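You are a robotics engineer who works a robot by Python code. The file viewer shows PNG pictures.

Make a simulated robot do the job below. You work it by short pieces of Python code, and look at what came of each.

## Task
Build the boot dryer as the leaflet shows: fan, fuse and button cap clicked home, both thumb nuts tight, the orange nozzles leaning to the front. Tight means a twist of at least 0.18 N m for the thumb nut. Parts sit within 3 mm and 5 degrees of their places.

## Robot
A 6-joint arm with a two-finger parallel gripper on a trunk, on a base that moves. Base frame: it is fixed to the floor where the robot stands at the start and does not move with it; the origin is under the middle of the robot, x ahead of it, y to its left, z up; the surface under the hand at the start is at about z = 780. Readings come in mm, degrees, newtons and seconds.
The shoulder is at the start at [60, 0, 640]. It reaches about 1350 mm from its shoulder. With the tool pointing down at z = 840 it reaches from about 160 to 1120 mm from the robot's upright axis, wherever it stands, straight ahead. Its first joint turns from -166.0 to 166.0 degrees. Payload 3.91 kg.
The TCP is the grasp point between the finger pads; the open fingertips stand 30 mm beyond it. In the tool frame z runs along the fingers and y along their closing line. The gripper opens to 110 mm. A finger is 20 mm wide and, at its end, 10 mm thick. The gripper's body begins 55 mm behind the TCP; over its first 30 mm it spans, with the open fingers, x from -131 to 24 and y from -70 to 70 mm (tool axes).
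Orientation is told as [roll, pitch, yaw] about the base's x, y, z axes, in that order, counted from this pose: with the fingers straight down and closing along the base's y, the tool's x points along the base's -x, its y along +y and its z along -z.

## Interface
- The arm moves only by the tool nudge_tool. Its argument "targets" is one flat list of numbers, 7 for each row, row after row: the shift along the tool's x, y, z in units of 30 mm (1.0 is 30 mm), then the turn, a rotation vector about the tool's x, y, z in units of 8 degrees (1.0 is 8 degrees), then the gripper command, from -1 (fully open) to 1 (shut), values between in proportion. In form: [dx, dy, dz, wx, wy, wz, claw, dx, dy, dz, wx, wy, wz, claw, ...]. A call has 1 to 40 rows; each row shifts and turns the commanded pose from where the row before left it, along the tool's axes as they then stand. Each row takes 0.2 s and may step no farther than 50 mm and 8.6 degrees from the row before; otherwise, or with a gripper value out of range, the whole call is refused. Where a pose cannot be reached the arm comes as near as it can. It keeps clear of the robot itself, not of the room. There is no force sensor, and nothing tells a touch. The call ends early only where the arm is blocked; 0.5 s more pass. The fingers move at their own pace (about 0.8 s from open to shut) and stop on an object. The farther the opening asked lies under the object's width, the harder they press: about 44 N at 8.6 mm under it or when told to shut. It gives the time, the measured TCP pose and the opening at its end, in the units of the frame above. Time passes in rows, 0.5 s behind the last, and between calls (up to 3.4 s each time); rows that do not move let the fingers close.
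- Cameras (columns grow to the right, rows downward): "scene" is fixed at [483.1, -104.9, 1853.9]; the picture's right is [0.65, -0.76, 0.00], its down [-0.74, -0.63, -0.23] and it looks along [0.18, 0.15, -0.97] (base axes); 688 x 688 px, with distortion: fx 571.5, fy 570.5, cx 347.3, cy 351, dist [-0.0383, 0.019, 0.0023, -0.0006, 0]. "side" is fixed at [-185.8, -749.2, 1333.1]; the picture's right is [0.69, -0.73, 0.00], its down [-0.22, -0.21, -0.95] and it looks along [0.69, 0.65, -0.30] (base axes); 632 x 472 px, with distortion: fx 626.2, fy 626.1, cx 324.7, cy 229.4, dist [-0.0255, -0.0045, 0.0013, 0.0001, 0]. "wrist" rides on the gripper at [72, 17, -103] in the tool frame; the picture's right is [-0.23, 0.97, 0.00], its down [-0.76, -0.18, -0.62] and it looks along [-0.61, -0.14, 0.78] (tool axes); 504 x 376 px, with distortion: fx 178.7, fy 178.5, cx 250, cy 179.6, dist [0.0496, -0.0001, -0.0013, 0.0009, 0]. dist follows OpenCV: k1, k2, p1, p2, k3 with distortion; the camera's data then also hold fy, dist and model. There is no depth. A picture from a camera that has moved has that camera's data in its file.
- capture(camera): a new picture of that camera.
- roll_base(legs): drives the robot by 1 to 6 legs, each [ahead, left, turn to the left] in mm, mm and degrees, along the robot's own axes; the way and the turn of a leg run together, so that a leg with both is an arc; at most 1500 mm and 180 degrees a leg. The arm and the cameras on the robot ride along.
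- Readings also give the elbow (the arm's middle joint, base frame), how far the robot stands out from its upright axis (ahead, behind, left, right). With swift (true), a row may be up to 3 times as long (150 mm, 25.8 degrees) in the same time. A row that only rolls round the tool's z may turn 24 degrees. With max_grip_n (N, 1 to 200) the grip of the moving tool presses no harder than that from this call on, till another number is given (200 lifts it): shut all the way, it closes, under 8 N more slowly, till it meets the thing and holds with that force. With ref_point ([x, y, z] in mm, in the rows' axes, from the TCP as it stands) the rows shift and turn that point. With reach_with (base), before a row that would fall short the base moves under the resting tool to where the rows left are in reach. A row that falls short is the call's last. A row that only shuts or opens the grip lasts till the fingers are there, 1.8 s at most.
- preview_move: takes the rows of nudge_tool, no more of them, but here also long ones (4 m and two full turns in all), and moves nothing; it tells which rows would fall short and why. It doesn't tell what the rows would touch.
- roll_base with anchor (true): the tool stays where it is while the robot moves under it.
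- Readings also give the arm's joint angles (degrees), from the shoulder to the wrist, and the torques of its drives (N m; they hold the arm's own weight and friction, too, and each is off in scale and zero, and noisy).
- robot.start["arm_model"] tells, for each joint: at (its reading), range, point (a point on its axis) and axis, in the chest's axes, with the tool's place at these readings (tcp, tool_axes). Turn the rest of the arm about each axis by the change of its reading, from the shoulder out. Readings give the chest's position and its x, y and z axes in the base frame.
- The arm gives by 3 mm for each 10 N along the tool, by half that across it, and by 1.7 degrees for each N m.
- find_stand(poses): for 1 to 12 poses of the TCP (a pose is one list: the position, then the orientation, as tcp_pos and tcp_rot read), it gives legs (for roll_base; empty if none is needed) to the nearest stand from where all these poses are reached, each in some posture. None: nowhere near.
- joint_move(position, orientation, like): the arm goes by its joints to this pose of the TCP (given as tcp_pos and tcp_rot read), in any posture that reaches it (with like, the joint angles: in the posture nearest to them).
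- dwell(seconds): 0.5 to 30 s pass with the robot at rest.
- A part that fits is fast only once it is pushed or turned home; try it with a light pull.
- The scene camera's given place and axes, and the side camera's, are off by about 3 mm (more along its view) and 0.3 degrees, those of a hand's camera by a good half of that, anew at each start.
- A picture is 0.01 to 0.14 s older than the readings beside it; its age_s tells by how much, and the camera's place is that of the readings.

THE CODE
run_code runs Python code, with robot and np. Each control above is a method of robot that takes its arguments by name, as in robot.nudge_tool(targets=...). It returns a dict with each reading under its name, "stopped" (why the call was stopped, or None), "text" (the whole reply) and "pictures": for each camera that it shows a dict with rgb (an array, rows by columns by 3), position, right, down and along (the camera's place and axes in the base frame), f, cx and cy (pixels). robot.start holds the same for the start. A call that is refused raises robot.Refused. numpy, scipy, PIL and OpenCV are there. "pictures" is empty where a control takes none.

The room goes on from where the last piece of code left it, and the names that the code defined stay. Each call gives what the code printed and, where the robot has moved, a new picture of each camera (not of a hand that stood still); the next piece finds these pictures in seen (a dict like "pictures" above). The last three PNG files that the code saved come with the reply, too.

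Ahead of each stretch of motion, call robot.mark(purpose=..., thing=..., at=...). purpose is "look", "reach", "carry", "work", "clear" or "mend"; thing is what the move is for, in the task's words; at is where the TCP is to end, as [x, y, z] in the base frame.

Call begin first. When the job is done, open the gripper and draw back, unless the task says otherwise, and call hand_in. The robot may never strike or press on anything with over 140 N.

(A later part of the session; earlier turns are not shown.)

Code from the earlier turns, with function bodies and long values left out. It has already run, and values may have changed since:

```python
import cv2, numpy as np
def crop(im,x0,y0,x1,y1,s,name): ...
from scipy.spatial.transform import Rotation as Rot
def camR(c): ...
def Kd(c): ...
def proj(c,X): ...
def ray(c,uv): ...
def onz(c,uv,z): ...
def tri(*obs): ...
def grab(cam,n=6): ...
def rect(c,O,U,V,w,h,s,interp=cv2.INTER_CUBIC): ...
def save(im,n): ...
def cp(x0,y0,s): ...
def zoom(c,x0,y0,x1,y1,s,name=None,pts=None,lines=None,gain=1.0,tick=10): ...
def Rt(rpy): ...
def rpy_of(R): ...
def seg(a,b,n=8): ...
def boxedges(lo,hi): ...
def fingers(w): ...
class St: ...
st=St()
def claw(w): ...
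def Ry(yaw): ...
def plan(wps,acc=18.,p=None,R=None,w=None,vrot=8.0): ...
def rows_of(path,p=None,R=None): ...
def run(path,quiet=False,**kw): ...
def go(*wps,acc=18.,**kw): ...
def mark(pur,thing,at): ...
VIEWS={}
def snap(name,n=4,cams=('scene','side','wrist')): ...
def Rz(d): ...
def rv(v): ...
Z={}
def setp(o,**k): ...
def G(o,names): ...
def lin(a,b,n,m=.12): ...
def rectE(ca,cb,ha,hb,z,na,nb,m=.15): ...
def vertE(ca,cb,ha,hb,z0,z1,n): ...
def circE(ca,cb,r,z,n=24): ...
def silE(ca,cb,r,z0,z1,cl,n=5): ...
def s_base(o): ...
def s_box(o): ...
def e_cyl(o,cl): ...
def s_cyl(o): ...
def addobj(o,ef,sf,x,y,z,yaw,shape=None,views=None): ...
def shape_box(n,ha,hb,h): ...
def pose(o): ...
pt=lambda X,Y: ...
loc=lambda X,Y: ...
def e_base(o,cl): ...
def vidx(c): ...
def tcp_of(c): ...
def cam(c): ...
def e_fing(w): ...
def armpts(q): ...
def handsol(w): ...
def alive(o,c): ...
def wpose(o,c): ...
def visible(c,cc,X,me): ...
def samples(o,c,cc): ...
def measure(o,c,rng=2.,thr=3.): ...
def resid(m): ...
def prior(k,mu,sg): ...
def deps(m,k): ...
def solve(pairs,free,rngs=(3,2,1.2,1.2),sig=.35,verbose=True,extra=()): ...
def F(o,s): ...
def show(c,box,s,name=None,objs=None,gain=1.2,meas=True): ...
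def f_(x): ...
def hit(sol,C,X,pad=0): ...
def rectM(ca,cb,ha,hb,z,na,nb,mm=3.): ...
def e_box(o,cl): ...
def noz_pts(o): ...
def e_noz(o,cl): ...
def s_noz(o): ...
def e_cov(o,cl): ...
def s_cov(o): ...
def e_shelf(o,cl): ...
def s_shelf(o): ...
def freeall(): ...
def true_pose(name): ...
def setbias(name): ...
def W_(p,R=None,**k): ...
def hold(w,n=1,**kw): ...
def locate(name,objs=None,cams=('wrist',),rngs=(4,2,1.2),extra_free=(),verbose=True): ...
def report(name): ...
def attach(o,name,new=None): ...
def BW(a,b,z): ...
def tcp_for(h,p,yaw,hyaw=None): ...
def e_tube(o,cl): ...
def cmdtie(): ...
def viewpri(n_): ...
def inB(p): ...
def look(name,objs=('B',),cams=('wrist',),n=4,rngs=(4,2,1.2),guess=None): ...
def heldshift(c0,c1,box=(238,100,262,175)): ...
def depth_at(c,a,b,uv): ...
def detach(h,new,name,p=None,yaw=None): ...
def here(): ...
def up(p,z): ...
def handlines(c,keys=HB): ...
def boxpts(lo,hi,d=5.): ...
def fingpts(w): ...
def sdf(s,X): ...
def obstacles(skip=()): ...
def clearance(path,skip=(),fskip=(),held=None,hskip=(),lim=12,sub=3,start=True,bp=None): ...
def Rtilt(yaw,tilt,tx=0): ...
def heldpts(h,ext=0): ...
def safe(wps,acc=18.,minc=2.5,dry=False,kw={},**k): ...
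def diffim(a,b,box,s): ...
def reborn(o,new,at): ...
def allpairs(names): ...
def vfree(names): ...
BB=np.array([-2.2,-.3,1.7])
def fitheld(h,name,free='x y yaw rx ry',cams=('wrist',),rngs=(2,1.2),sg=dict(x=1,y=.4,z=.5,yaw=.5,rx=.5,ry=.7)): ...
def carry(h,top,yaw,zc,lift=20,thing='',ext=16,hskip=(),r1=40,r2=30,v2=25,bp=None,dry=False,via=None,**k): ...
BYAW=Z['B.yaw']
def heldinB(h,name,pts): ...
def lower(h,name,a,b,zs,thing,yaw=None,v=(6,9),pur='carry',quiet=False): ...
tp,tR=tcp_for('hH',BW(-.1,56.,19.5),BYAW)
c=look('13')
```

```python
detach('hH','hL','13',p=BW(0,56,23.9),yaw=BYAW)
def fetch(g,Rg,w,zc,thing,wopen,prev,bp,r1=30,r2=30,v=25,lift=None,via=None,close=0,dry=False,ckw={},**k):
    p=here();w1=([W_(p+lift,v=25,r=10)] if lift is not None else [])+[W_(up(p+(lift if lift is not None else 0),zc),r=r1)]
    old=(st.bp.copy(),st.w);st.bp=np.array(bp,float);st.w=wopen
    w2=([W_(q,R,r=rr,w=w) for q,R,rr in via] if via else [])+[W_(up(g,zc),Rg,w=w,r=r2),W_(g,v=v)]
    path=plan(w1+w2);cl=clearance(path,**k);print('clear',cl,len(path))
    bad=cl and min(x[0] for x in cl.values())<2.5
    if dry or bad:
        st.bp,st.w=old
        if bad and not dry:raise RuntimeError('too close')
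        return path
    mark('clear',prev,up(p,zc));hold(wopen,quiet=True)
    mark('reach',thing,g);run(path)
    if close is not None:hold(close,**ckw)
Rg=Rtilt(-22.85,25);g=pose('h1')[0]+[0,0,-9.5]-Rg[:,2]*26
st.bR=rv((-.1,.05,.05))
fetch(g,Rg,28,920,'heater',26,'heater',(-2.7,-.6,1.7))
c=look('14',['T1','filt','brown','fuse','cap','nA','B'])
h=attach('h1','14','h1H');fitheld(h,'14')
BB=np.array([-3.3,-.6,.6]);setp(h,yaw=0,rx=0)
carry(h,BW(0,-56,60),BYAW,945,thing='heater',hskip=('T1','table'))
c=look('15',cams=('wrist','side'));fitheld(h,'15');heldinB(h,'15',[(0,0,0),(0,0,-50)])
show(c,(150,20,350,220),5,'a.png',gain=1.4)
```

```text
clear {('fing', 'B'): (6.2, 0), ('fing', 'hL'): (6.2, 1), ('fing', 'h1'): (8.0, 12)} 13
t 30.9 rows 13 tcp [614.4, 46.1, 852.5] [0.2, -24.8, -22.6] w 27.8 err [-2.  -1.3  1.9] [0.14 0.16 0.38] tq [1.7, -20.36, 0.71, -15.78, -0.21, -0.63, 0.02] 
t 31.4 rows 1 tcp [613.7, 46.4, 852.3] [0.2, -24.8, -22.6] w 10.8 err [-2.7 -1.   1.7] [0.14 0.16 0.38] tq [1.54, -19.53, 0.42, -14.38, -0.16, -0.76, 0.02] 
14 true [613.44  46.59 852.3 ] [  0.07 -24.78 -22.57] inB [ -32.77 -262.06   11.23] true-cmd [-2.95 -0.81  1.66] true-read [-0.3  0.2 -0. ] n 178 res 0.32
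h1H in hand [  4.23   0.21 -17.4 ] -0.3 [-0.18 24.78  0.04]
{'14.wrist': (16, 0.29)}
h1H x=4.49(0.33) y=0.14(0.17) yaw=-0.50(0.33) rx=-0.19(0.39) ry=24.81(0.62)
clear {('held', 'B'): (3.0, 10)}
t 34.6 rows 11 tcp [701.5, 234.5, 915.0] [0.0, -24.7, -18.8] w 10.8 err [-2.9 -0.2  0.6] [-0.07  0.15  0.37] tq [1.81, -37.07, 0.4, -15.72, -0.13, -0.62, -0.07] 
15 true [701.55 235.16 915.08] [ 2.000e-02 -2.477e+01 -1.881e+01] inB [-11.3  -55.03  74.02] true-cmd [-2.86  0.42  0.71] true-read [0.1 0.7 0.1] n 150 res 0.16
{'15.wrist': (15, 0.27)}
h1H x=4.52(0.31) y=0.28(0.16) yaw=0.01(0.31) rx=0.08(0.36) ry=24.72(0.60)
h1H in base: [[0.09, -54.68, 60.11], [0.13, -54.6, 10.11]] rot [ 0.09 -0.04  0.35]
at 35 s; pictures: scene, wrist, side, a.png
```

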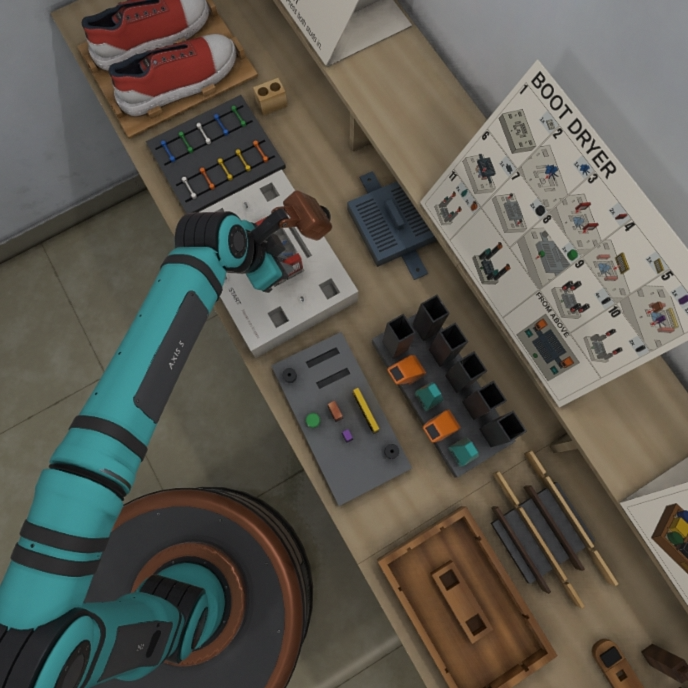

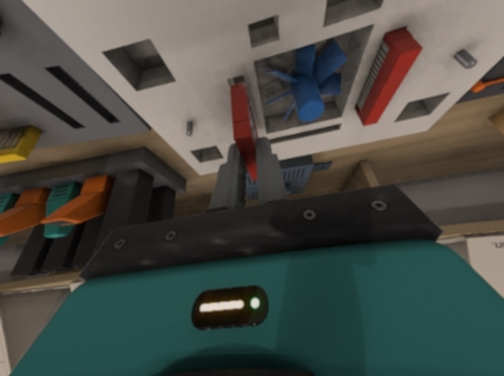

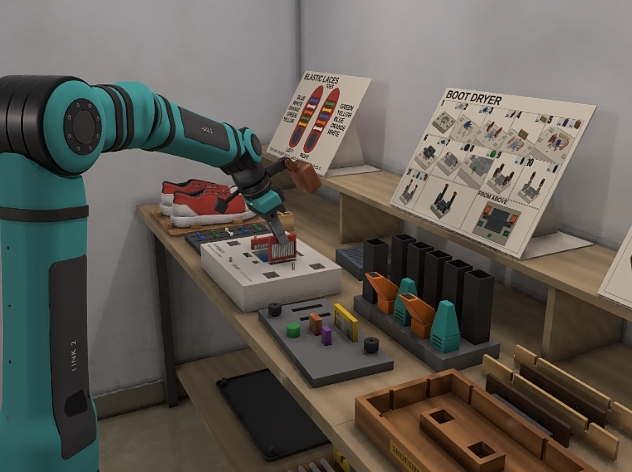

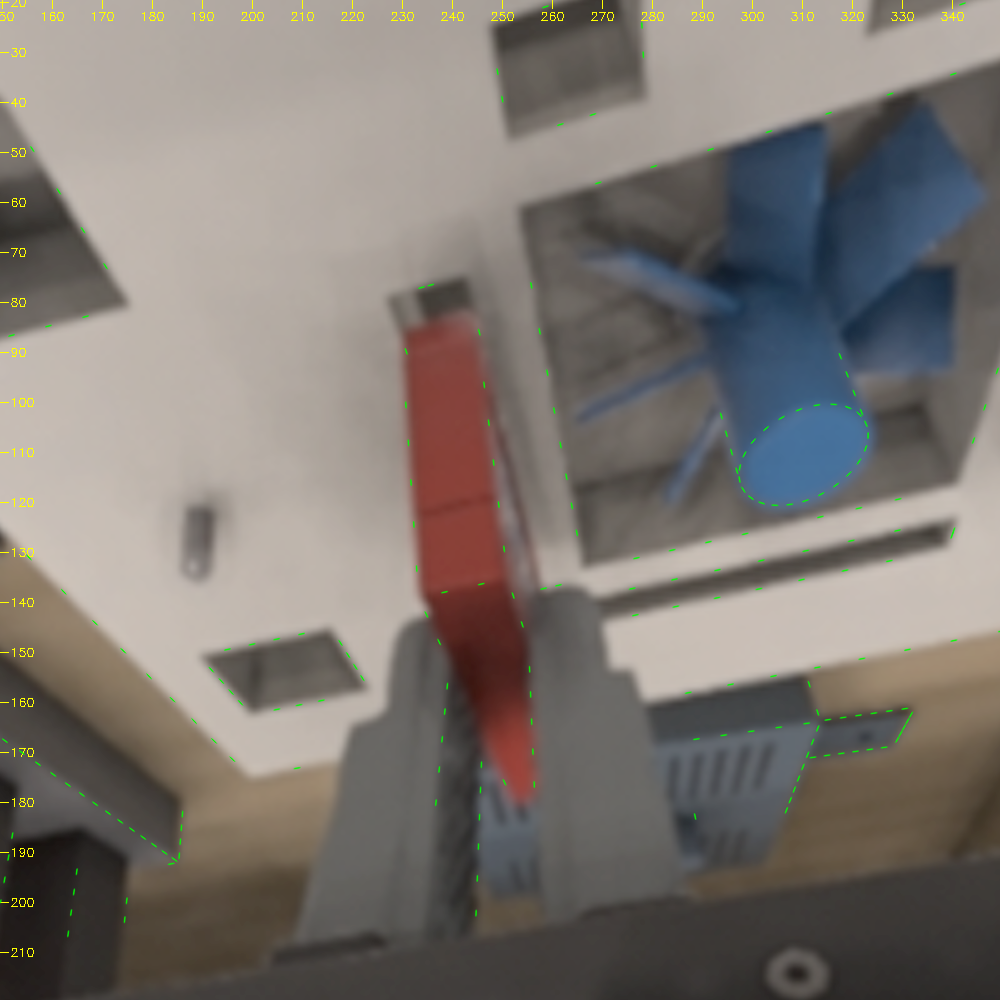

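```python
lower('h1H','15',0,-56.1,[54,45,21],'heater',v=(4,6,11))
c=look('16');fitheld('h1H','16','x z y ry');heldinB('h1H','16',[(0,0,0)])
print(depth_at(VIEWS['15.wrist'],60.1,42.3,(338,127)))
```

```text
bias [-2.86  0.42  0.71] [-0.07  0.08  0.37]
t 36.1 rows 6 tcp [700.8, 234.9, 879.9] [0.2, -24.9, -19.2] w 10.8 err [-3.1  1.4  4.6] [ 0.11 -0.17  0.41] tq [2.78, -31.62, 0.56, -10.9, 0.22, 1.14, 0.02] 
16 true [701.08 233.82 879.57] [  0.16 -24.8  -19.09] inB [-11.31 -56.45  38.51] true-cmd [-2.82  0.31  4.3 ] true-read [ 0.3 -1.1 -0.3] n 133 res 0.17
{'16.wrist': (12, 0.14)}
h1H x=4.51(0.34) z=-17.52(0.47) y=0.21(0.12) ry=24.82(0.58)
h1H in base: [[0.13, -56.19, 24.49]] rot [0.22 0.02 0.13]
(np.float64(-3.4), np.float64(0.1))
at 36 s; pictures: scene, wrist, side
```

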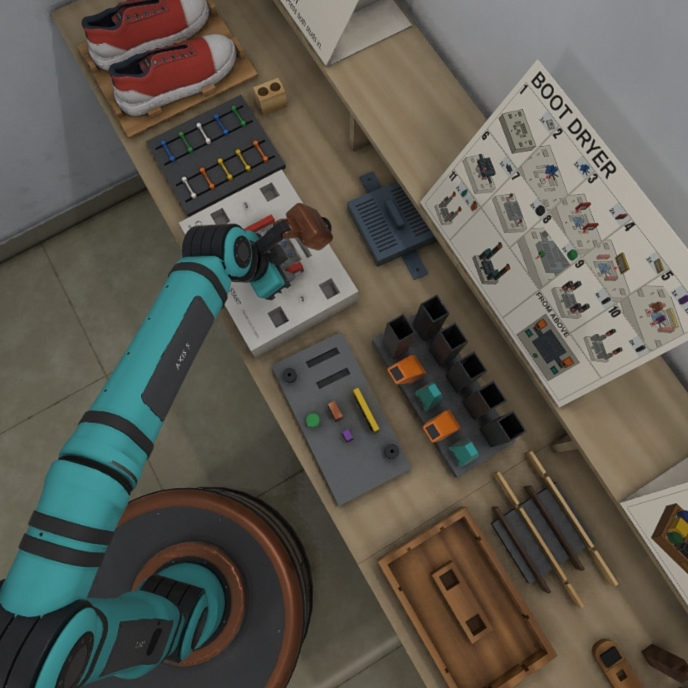

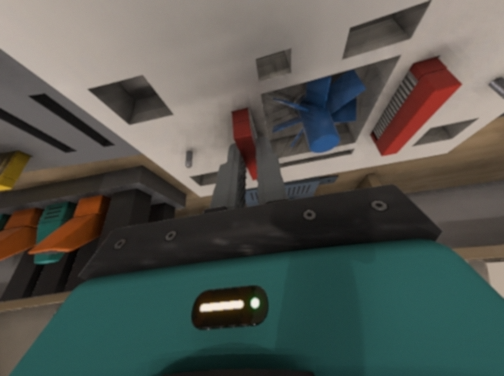

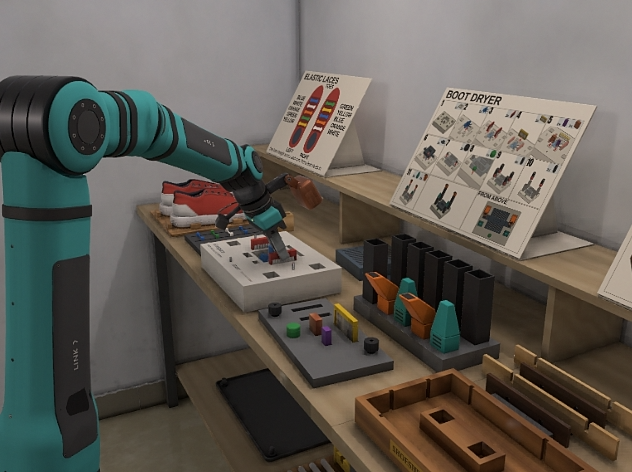

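```python
detach('h1H','hR','16',p=BW(0,-56,24),yaw=BYAW)
st.bR=rv((-.05,.05,.3))
Rg=Ry(Z['filt.yaw']+90);g=pose('filt')[0]+[0,0,15.5]
fetch(g,Rg,26,925,'filter',26,'heater',(-2.2,-.6,1.9))
c=look('17',['T1','brown','fuse','cap','nA','nB','B','T2','o2','t6'],cams=('wrist','side'))
h=attach('filt','17','fH');fitheld(h,'17')
show(c,(60,0,440,220),4,'a.png',gain=1.4)
```

```text
clear {('fing', 'hR'): (4.9, 1), ('fing', 'B'): (7.6, 0), ('fing', 'filt'): (7.9, 16)} 17
t 41.2 rows 17 tcp [613.9, -44.8, 853.8] [-0.1, 0.0, 66.7] w 25.7 err [-1.6  0.   1.6] [-0.09 -0.04 -0.06] tq [1.22, -27.73, 0.23, -14.87, 0.29, -0.38, 0.06] 
t 41.8 rows 1 tcp [613.1, -44.2, 855.3] [0.0, 0.0, 66.7] w 8.5 err [-2.4  0.6  3.1] [-0.05  0.05 -0.06] tq [1.87, -27.96, -0.17, -15.59, 0.23, -0.06, 0.06] 
17 true [613.85 -44.98 854.55] [ 5.000e-02 -4.000e-02  6.665e+01] inB [  -2.39 -348.44   13.49] true-cmd [-1.7  -0.14  2.34] true-read [ 0.8 -0.8 -0.7] n 105 res 0.31
fH in hand [ -0.63   0.27 -15.93] -89.6 [-0.04 -0.05 -0.  ]
{'17.wrist': (15, 0.17)}
fH x=-0.27(0.16) y=0.21(0.18) yaw=-89.75(0.36) rx=0.02(0.47) ry=0.17(0.59)
at 42 s; pictures: scene, wrist, side, a.png
```

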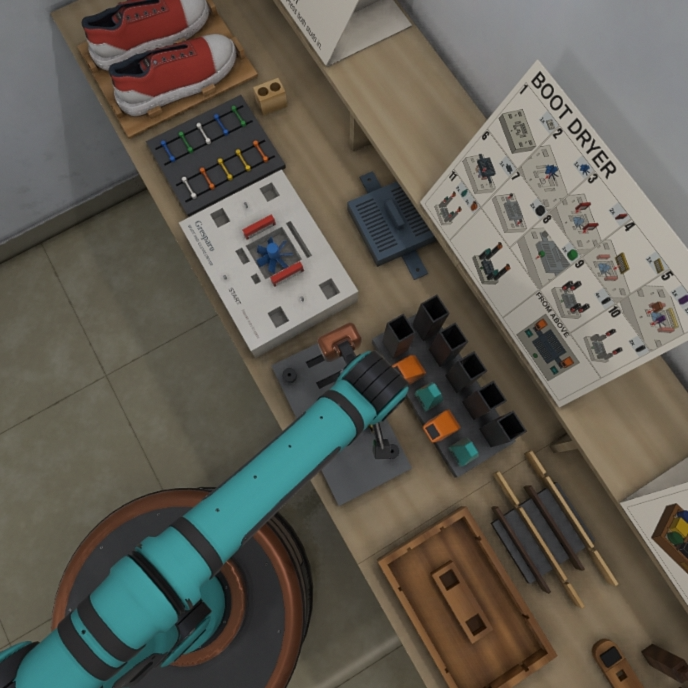

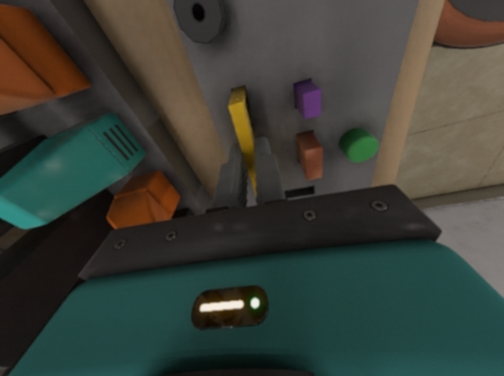

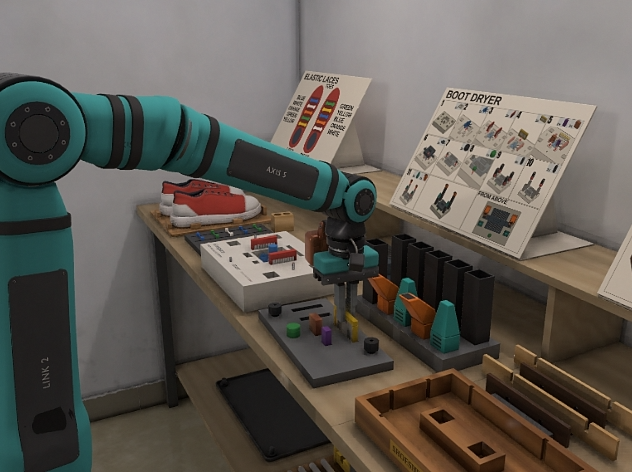

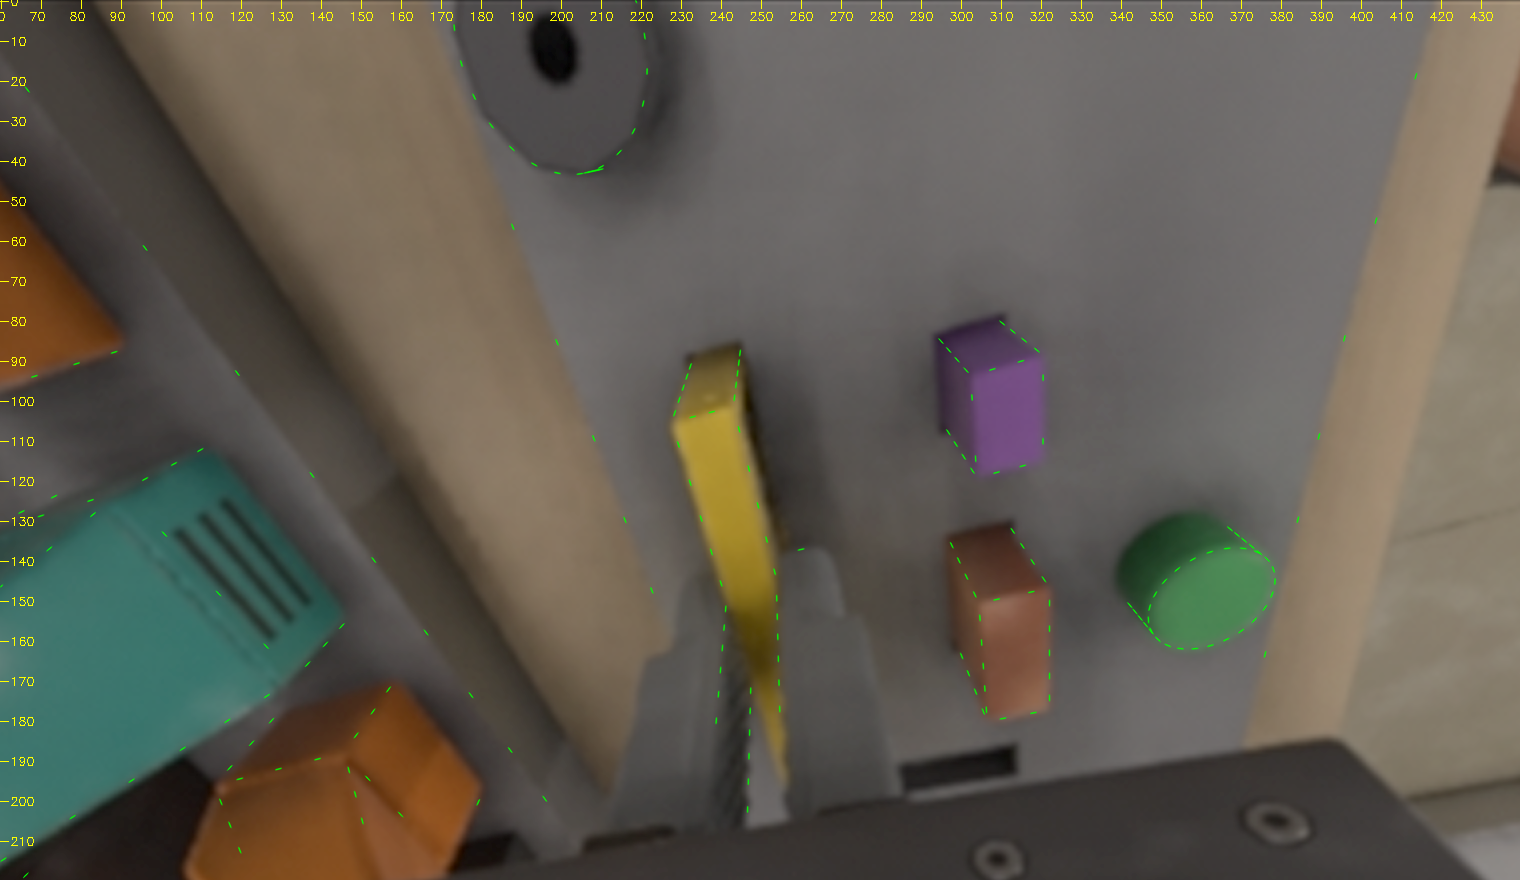

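```python
setp(h,yaw=-89.9,rx=0,ry=0);st.bR=rv((-.05,0,-.05));BB=np.array([-2.4,-.4,1.]);
carry(h,BW(55,0,61),BYAW,950,thing='filter',hskip=('T1','table'),ext=12)
c=look('18',['B','hL','hR'],cams=('wrist','side'));fitheld(h,'18');heldinB(h,'18',[(0,0,0),(0,0,-50)])
show(c,(130,20,350,220),5,'a.png',gain=1.4);show(VIEWS['18.side'],(255,200,335,270),13,'b.png')
```

```text
clear {('held', 'B'): (8.0, 13)}
t 45.8 rows 14 tcp [782.8, 265.9, 918.9] [0.0, 0.2, 70.7] w 8.5 err [-2.1 -0.1  1.9] [-0.24  0.07 -0.13] tq [2.38, -52.17, -0.41, -15.33, 0.12, -0.18, 0.08] 
18 true [782.52 265.14 919.64] [2.000e-02 2.000e-01 7.075e+01] inB [55.38 -0.18 78.58] true-cmd [-2.39 -0.88  2.64] true-read [-0.3 -0.8  0.7] n 126 res 0.18
{'18.wrist': (21, 0.39)}
fH x=-0.26(0.22) y=0.25(0.19) yaw=-90.34(0.35) rx=-0.04(0.45) ry=0.06(0.50)
fH in base: [[55.12, -0.5, 62.64], [55.05, -0.7, 12.64]] rot [-0.24  0.08 -0.47]
at 46 s; pictures: scene, wrist, side, a.png, b.png
```

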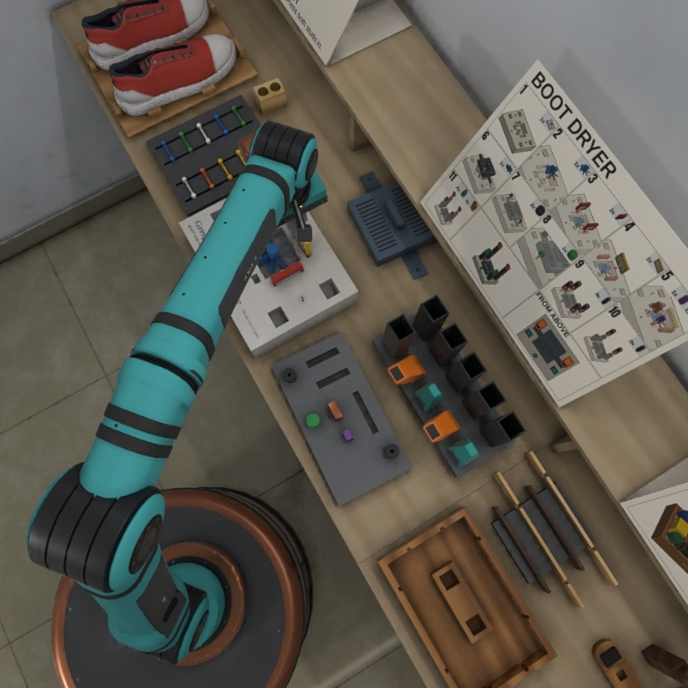

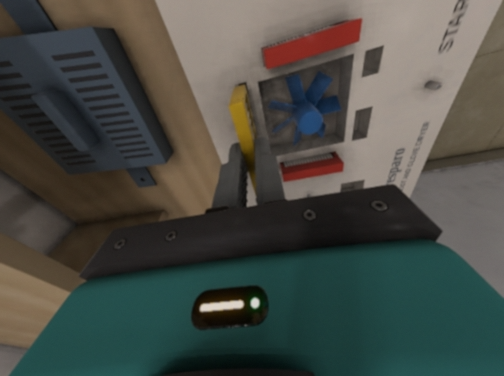

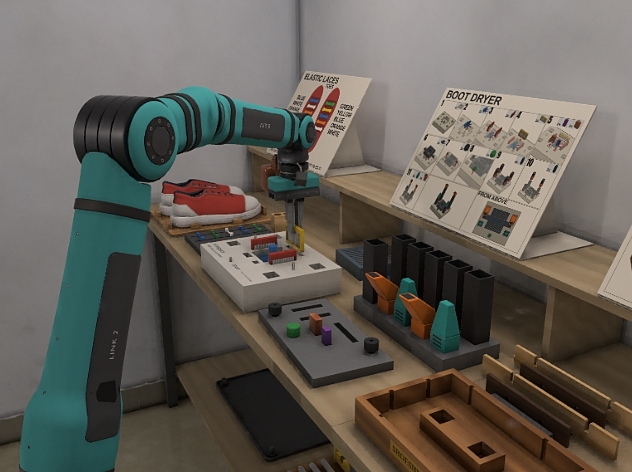

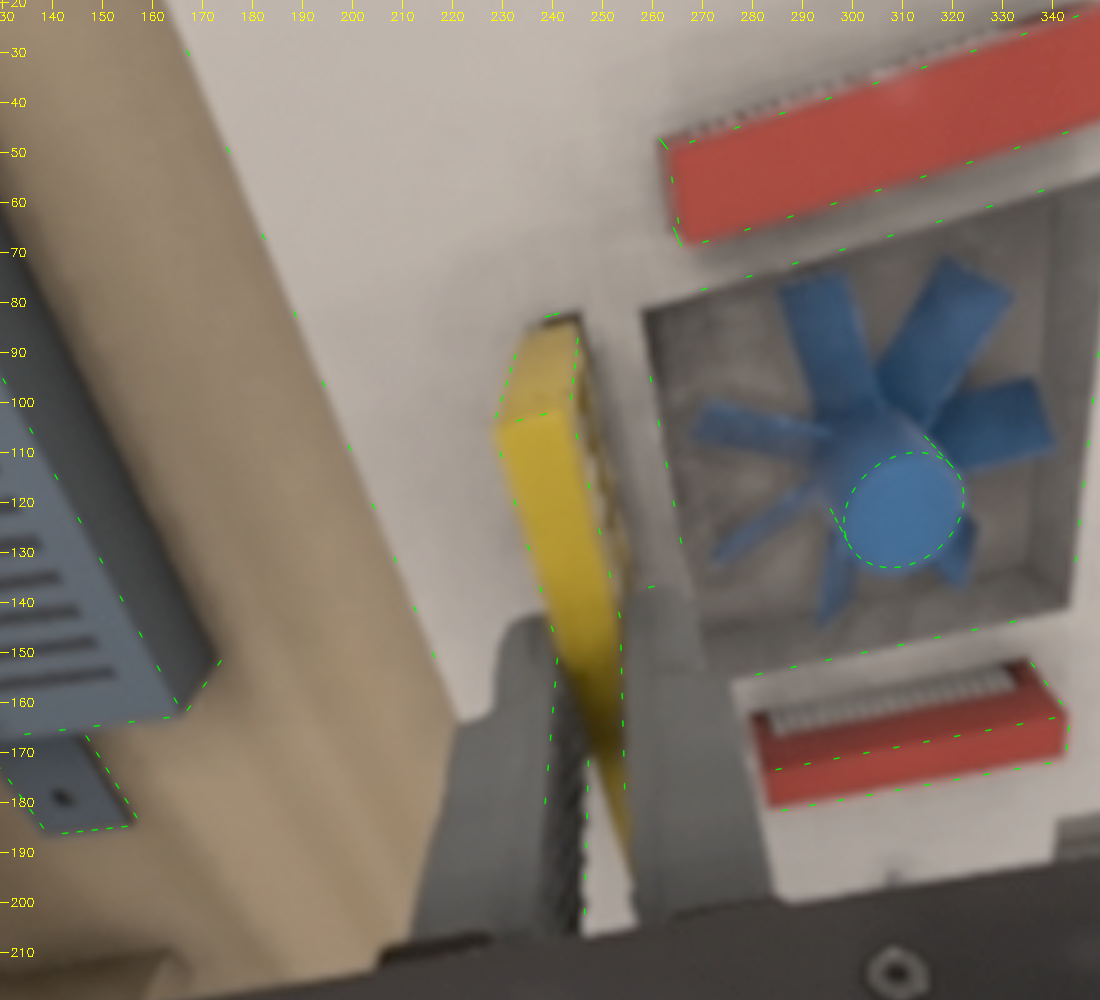

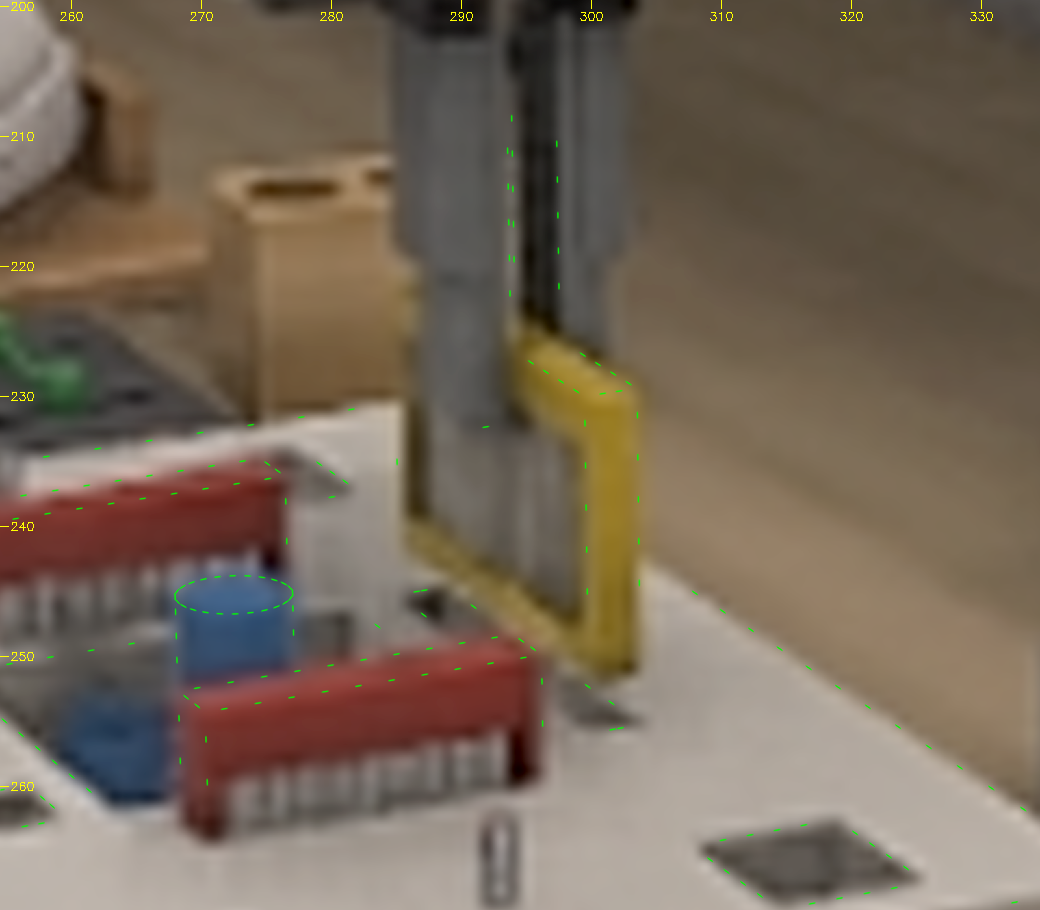

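```python
setp(h,yaw=-90.05,rx=0,ry=0,y=.2)
lower(h,'18',55.05,0.1,[55,44],'filter',v=(5,6))
c=look('19',['B','hL','hR']);heldinB(h,'19',[(0,0,0)])
if inB(wpose(h,c)[0])[2]<46:
    tp,tR=tcp_for(h,BW(55,0,20.5),BYAW);mark('carry','filter',tp);go(W_(tp,tR,v=11))
    c=look('20',['B','hL','hR']);fitheld(h,'20','x z y');heldinB(h,'20',[(0,0,0)])
show(c,(130,20,350,220),5,'a.png',gain=1.4)
```

```text
bias [-2.39 -0.88  2.64] [-0.23  0.08 -0.08]
t 47.0 rows 4 tcp [781.5, 267.2, 900.7] [-0.1, 0.0, 71.1] w 8.5 err [-3.5  0.6  2.3] [-0.26 -0.01  0.1 ] tq [1.14, -52.76, 0.03, -15.71, 0.17, -0.47, 0.12] 
19 true [782.48 265.73 900.84] [-4.000e-02 -3.000e-02  7.126e+01] inB [55.14  0.37 59.77] true-cmd [-2.49 -0.84  2.48] true-read [ 1.  -1.5  0.1] n 109 res 0.16
fH in base: [[54.95, 0.11, 43.84]] rot [ 0.03 -0.04  0.33]
t 47.9 rows 3 tcp [780.8, 267.4, 881.2] [-0.3, -0.1, 71.3] w 8.5 err [-4.1  0.9  6.3] [-0.23 -0.23  0.29] tq [0.93, -41.1, 0.26, -10.53, 0.33, 0.05, 0.11] 
20 true [782.08 265.65 881.19] [-0.26 -0.09 71.31] inB [54.8   0.16 40.12] true-cmd [-2.81 -0.85  6.33] true-read [ 1.3 -1.8 -0. ] n 95 res 0.18
{'20.wrist': (16, 0.28)}
fH x=-0.36(0.18) z=-15.95(0.48) y=0.38(0.12)
fH in base: [[54.49, -0.18, 24.17]] rot [ 0.09 -0.26  0.39]
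at 48 s; pictures: scene, wrist, side, a.png
```

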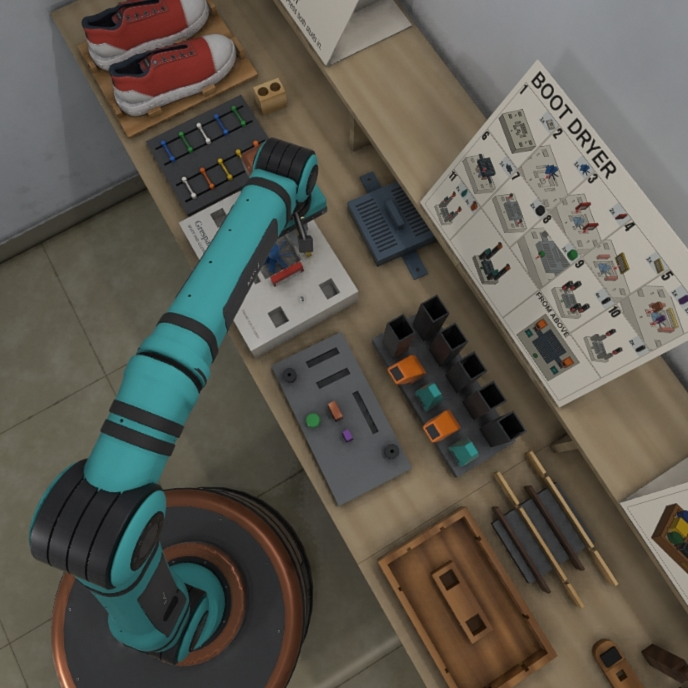

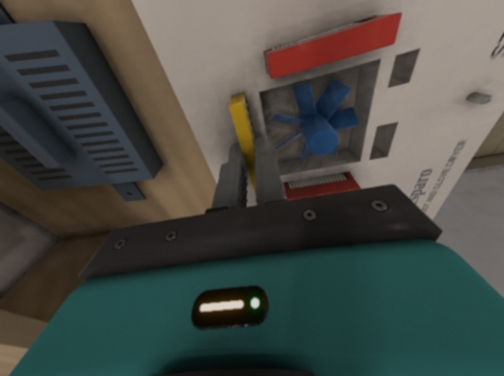

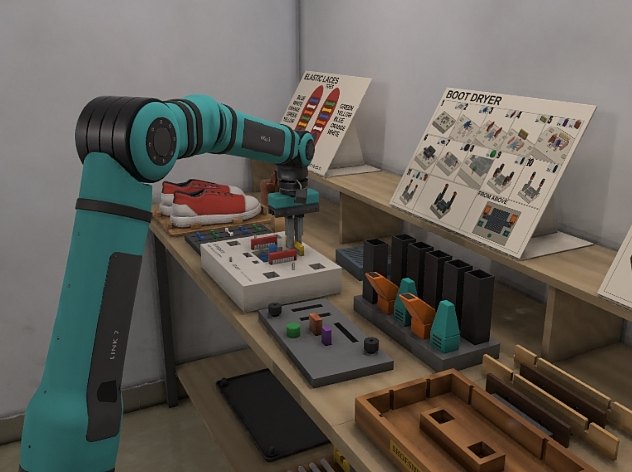

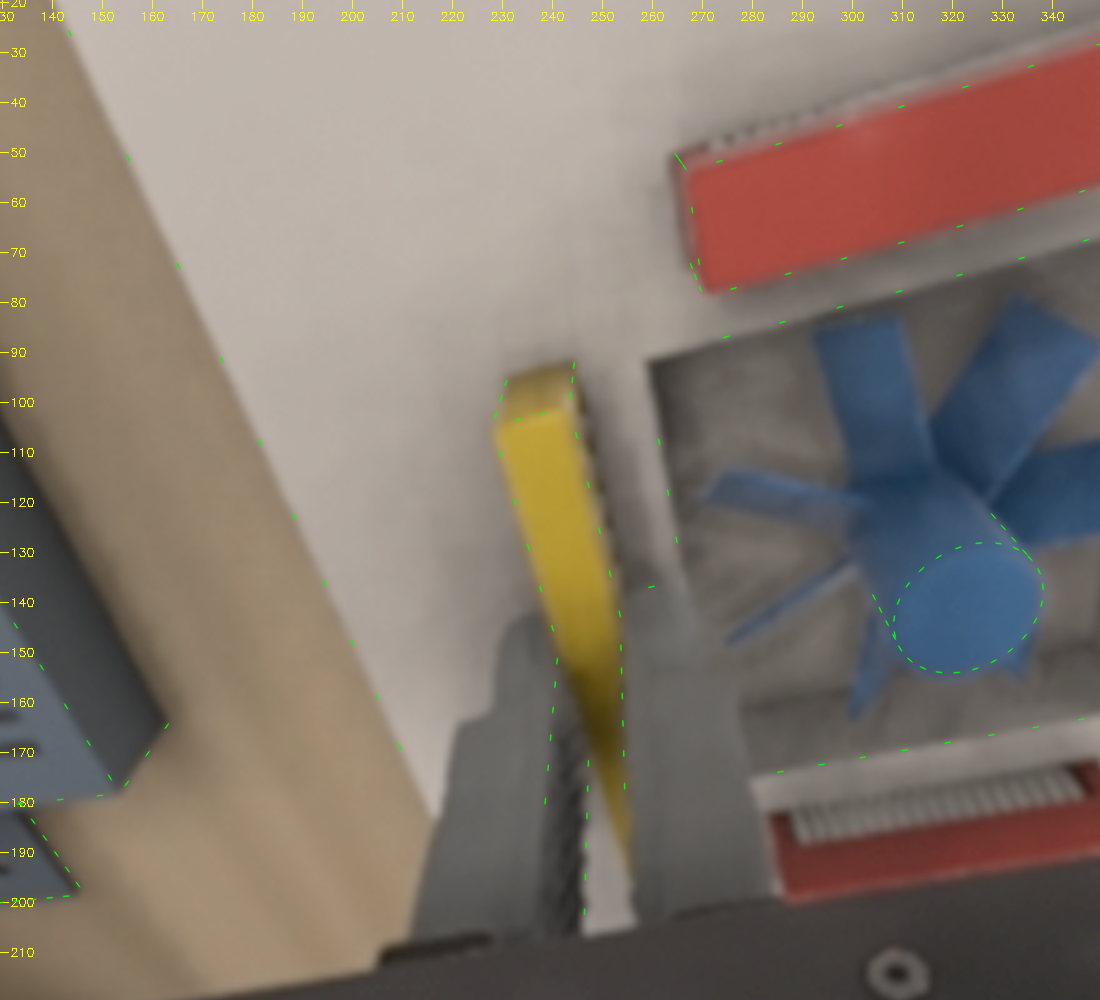

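```python
detach('fH','fB','20',p=BW(55,0,24.1),yaw=BYAW)
st.bR=rv((-.1,0,0))
Rg=Ry(-22.8+90);g=pose('fuse')[0]+[0,0,17.5]
fetch(g,Rg,28,920,'fuse',24,'filter',(-1.7,-.2,2.3))
c=look('21',['T1','brown','cap','nA','nB','T2','o2','g2'])
h=attach('fuse','21','uH');fitheld(h,'21','x y ry')
a=show(c,(180,80,320,220),6,gain=1.4)
setp(h,yaw=-90,rx=0,ry=0);BB=np.array([-2.3,-.6,2.2])
carry(h,BW(-55,-30,48),BYAW,935,thing='fuse',hskip=('T1','table'),ext=11)
c=look('22',['B','hL','hR','fB'],cams=('wrist','side'));fitheld(h,'22','x y rx ry');heldinB(h,'22',[(0,0,0),(0,0,-40)])
b=show(c,(180,80,320,220),6,gain=1.4);save(np.hstack([a,b]),'a.png');show(VIEWS['22.side'],(220,215,300,285),13,'b.png')
```

```text
clear {('fing', 'fB'): (6.3, 0), ('fing', 'fuse'): (8.1, 13), ('fing', 'B'): (8.7, 0)} 15
t 52.6 rows 15 tcp [557.3, -49.0, 843.8] [0.2, 0.0, 67.6] w 27.8 err [-2.4 -0.4  2.1] [-0.02  0.18  0.4 ] tq [1.63, -21.9, 0.52, -14.95, 0.17, -0.02, 0.11] 
t 53.1 rows 1 tcp [558.3, -48.7, 844.7] [0.3, 0.1, 67.1] w 10.9 err [-1.4 -0.1  3. ] [-0.08  0.32 -0.1 ] tq [1.71, -21.92, -0.12, -13.85, 0.15, -0.31, 0.04] 
21 true [558.13 -49.73 843.99] [3.200e-01 4.000e-02 6.688e+01] inB [ -53.47 -371.18    2.92] true-cmd [-1.56 -1.14  2.28] true-read [-0.2 -1.  -0.7] n 82 res 0.45
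uH in hand [  0.82   0.39 -17.48] -89.13 [ 0.04 -0.32  0.  ]
{'21.wrist': (2, 0.82)}
uH x=-0.02(0.33) y=0.28(0.38) ry=-0.47(0.68)
clear {('held', 'B'): (7.0, 12)}
t 56.9 rows 13 tcp [667.3, 275.0, 907.9] [0.0, 0.0, 70.9] w 10.9 err [-3.7  1.4  3.6] [-0.1  -0.    0.02] tq [1.54, -40.6, 0.6, -15.76, 0.22, -0.16, 0.1] 
22 true [669.04 274.09 906.11] [1.700e-01 7.000e-02 7.082e+01] inB [-54.78 -28.9   65.04] true-cmd [-2.    0.45  1.76] true-read [ 1.7 -0.9 -1.8] n 121 res 0.26
{'22.wrist': (5, 0.26)}
uH x=0.79(0.23) y=0.13(0.30) rx=-0.09(0.49) ry=-0.20(0.59)
uH in base: [[-54.96, -28.12, 47.56], [-54.93, -28.24, 7.56]] rot [-0.16 -0.03 -0.06]
at 57 s; pictures: scene, wrist, side, a.png, b.png
```

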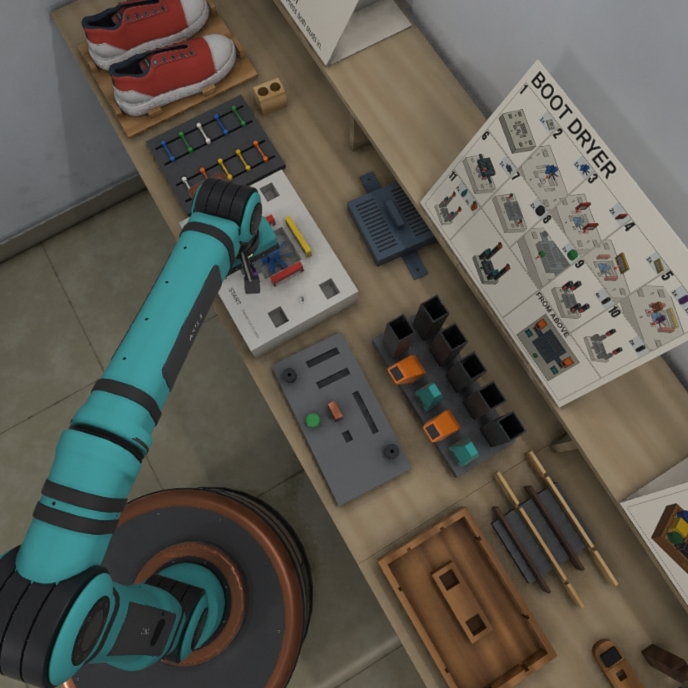

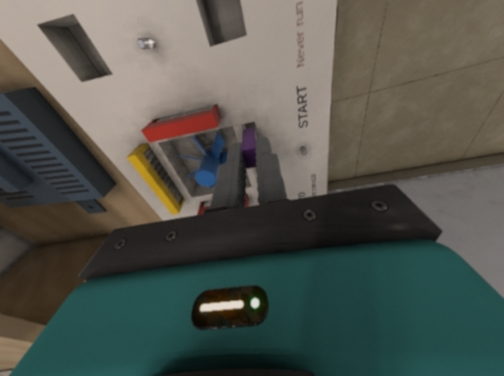

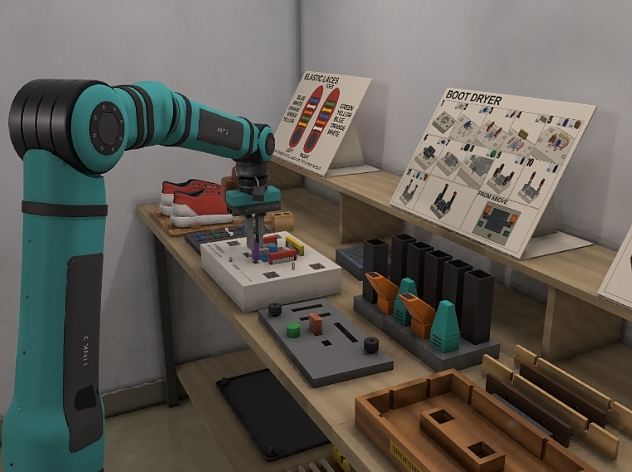

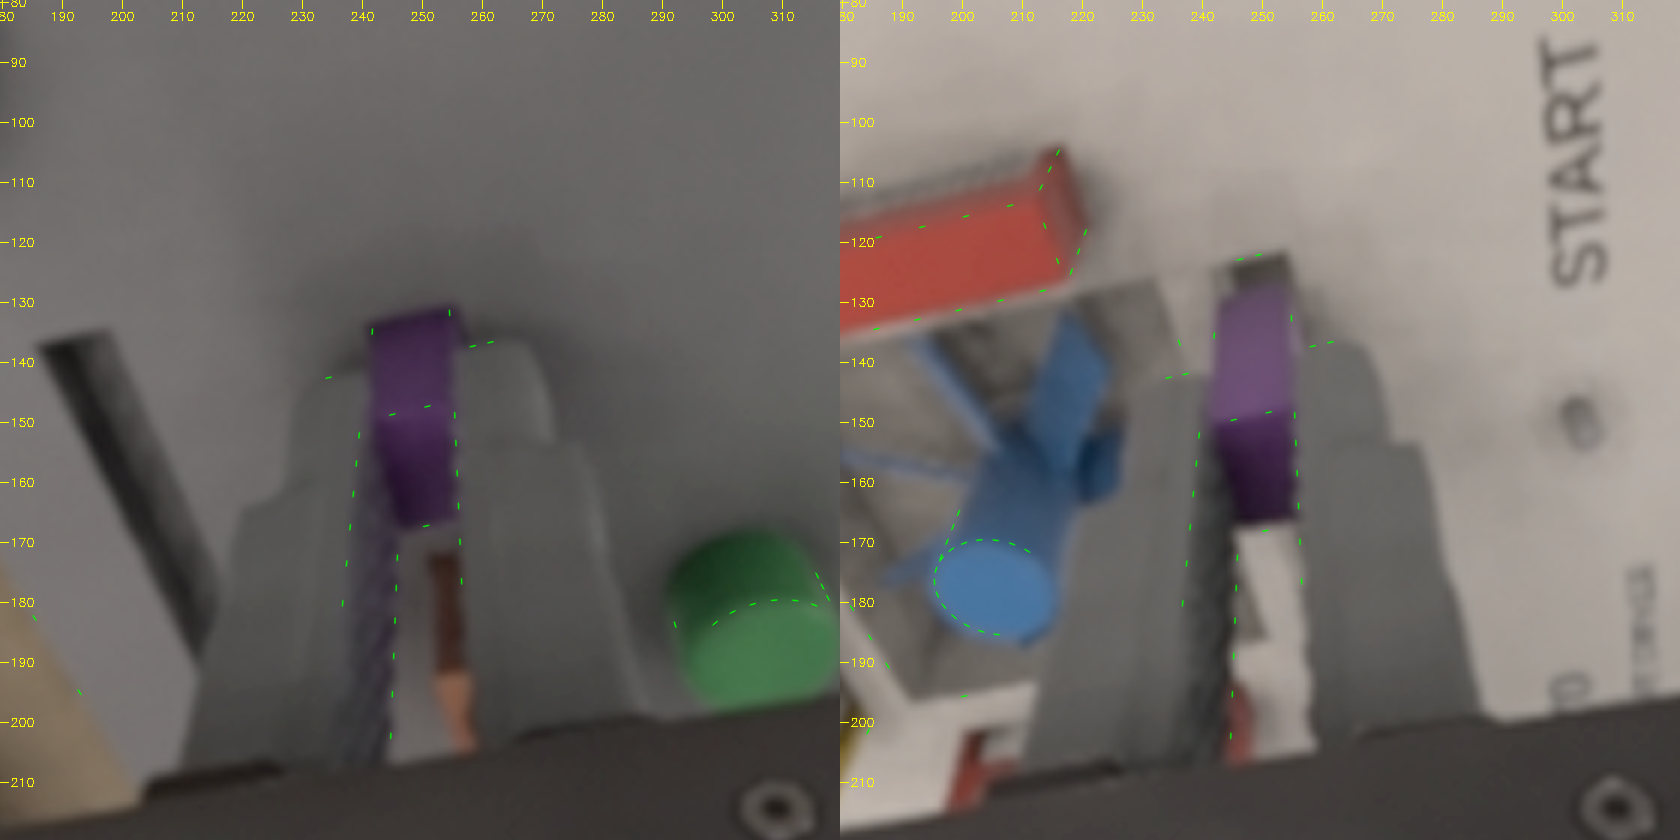

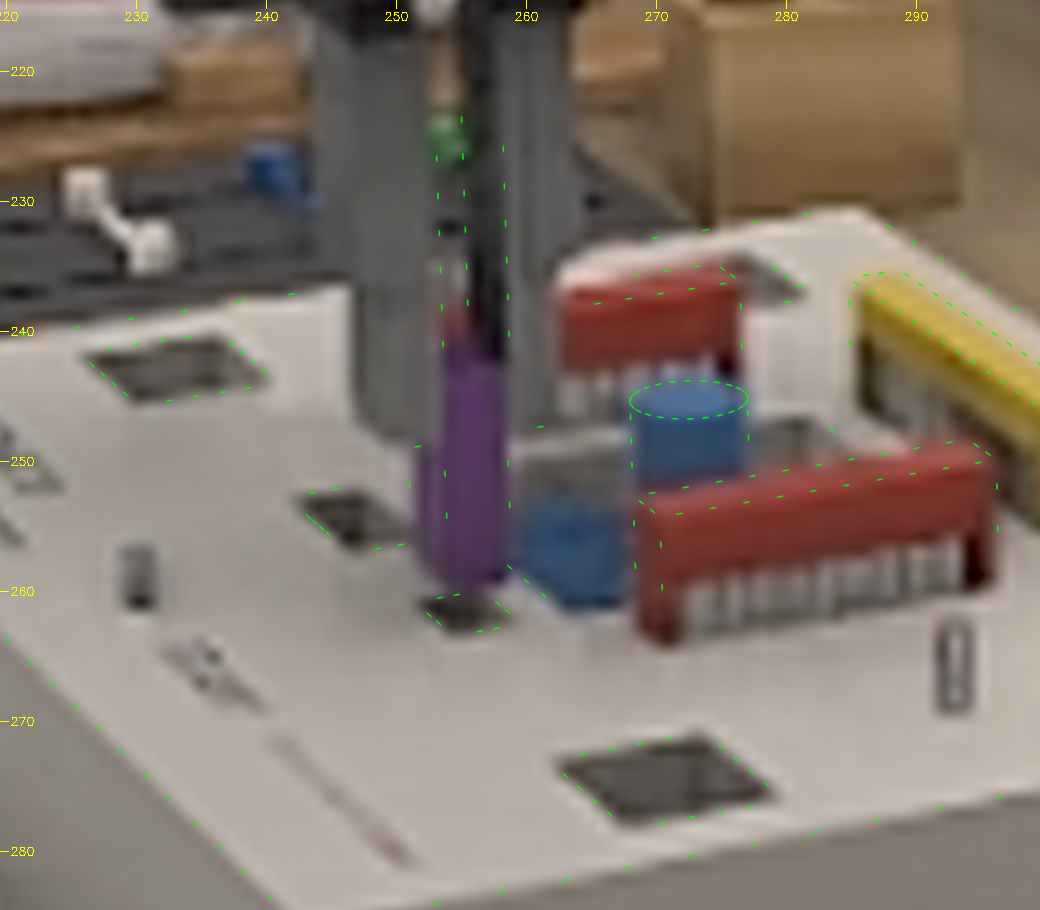

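```python
setp(h,x=.6,y=.15,rx=0,ry=0)
BO=['B','hL','hR','fB']
lower(h,'22',-54.9,-30.1,[43,33],'fuse',v=(3,6))
c=look('23',BO);heldinB(h,'23',[(0,0,0)])
if inB(wpose(h,c)[0])[2]<35:
    tp,tR=tcp_for(h,BW(-54.9,-30.1,10.5),BYAW);mark('work','fuse',tp+[0,0,7]);go(W_(tp,tR,v=7))
    c=look('24',BO);fitheld(h,'24','z');heldinB(h,'24',[(0,0,0)])
show(c,(180,80,320,220),6,'a.png',gain=1.4)
```

```text
bias [-2.    0.45  1.76] [-0.11  0.19 -0.06]
t 58.1 rows 4 tcp [667.0, 272.2, 893.4] [0.4, -0.2, 70.8] w 10.9 err [-3.5  0.3  3.6] [ 0.21  0.5  -0.14] tq [3.58, -39.64, 0.93, -14.19, -0.61, -0.17, 0.07] 
23 true [668.69 271.91 892.96] [ 0.55 -0.21 70.89] inB [-54.39 -31.07  51.89] true-cmd [-1.78 -0.02  3.17] true-read [ 1.7 -0.3 -0.4] n 107 res 0.19
uH in base: [[-54.71, -30.41, 34.42]] rot [0.21 0.55 0.02]
t 59.2 rows 4 tcp [667.8, 273.1, 879.1] [0.1, -0.6, 71.0] w 10.9 err [-2.7  1.2 11.8] [0.49 0.08 0.06] tq [4.42, -21.75, 0.71, -5.51, -0.72, 0.09, 0.04] 
24 true [669.16 274.53 878.66] [ 0.27 -0.57 70.97] inB [-54.8  -28.45  37.59] true-cmd [-1.31  2.59 11.37] true-read [ 1.4  1.4 -0.4] n 64 res 0.18
{'24.wrist': (3, 0.67)}
uH z=-17.52(0.41)
uH in base: [[-55.03, -27.67, 20.08]] rot [0.57 0.27 0.1 ]
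at 59 s; pictures: scene, wrist, side, a.png
```

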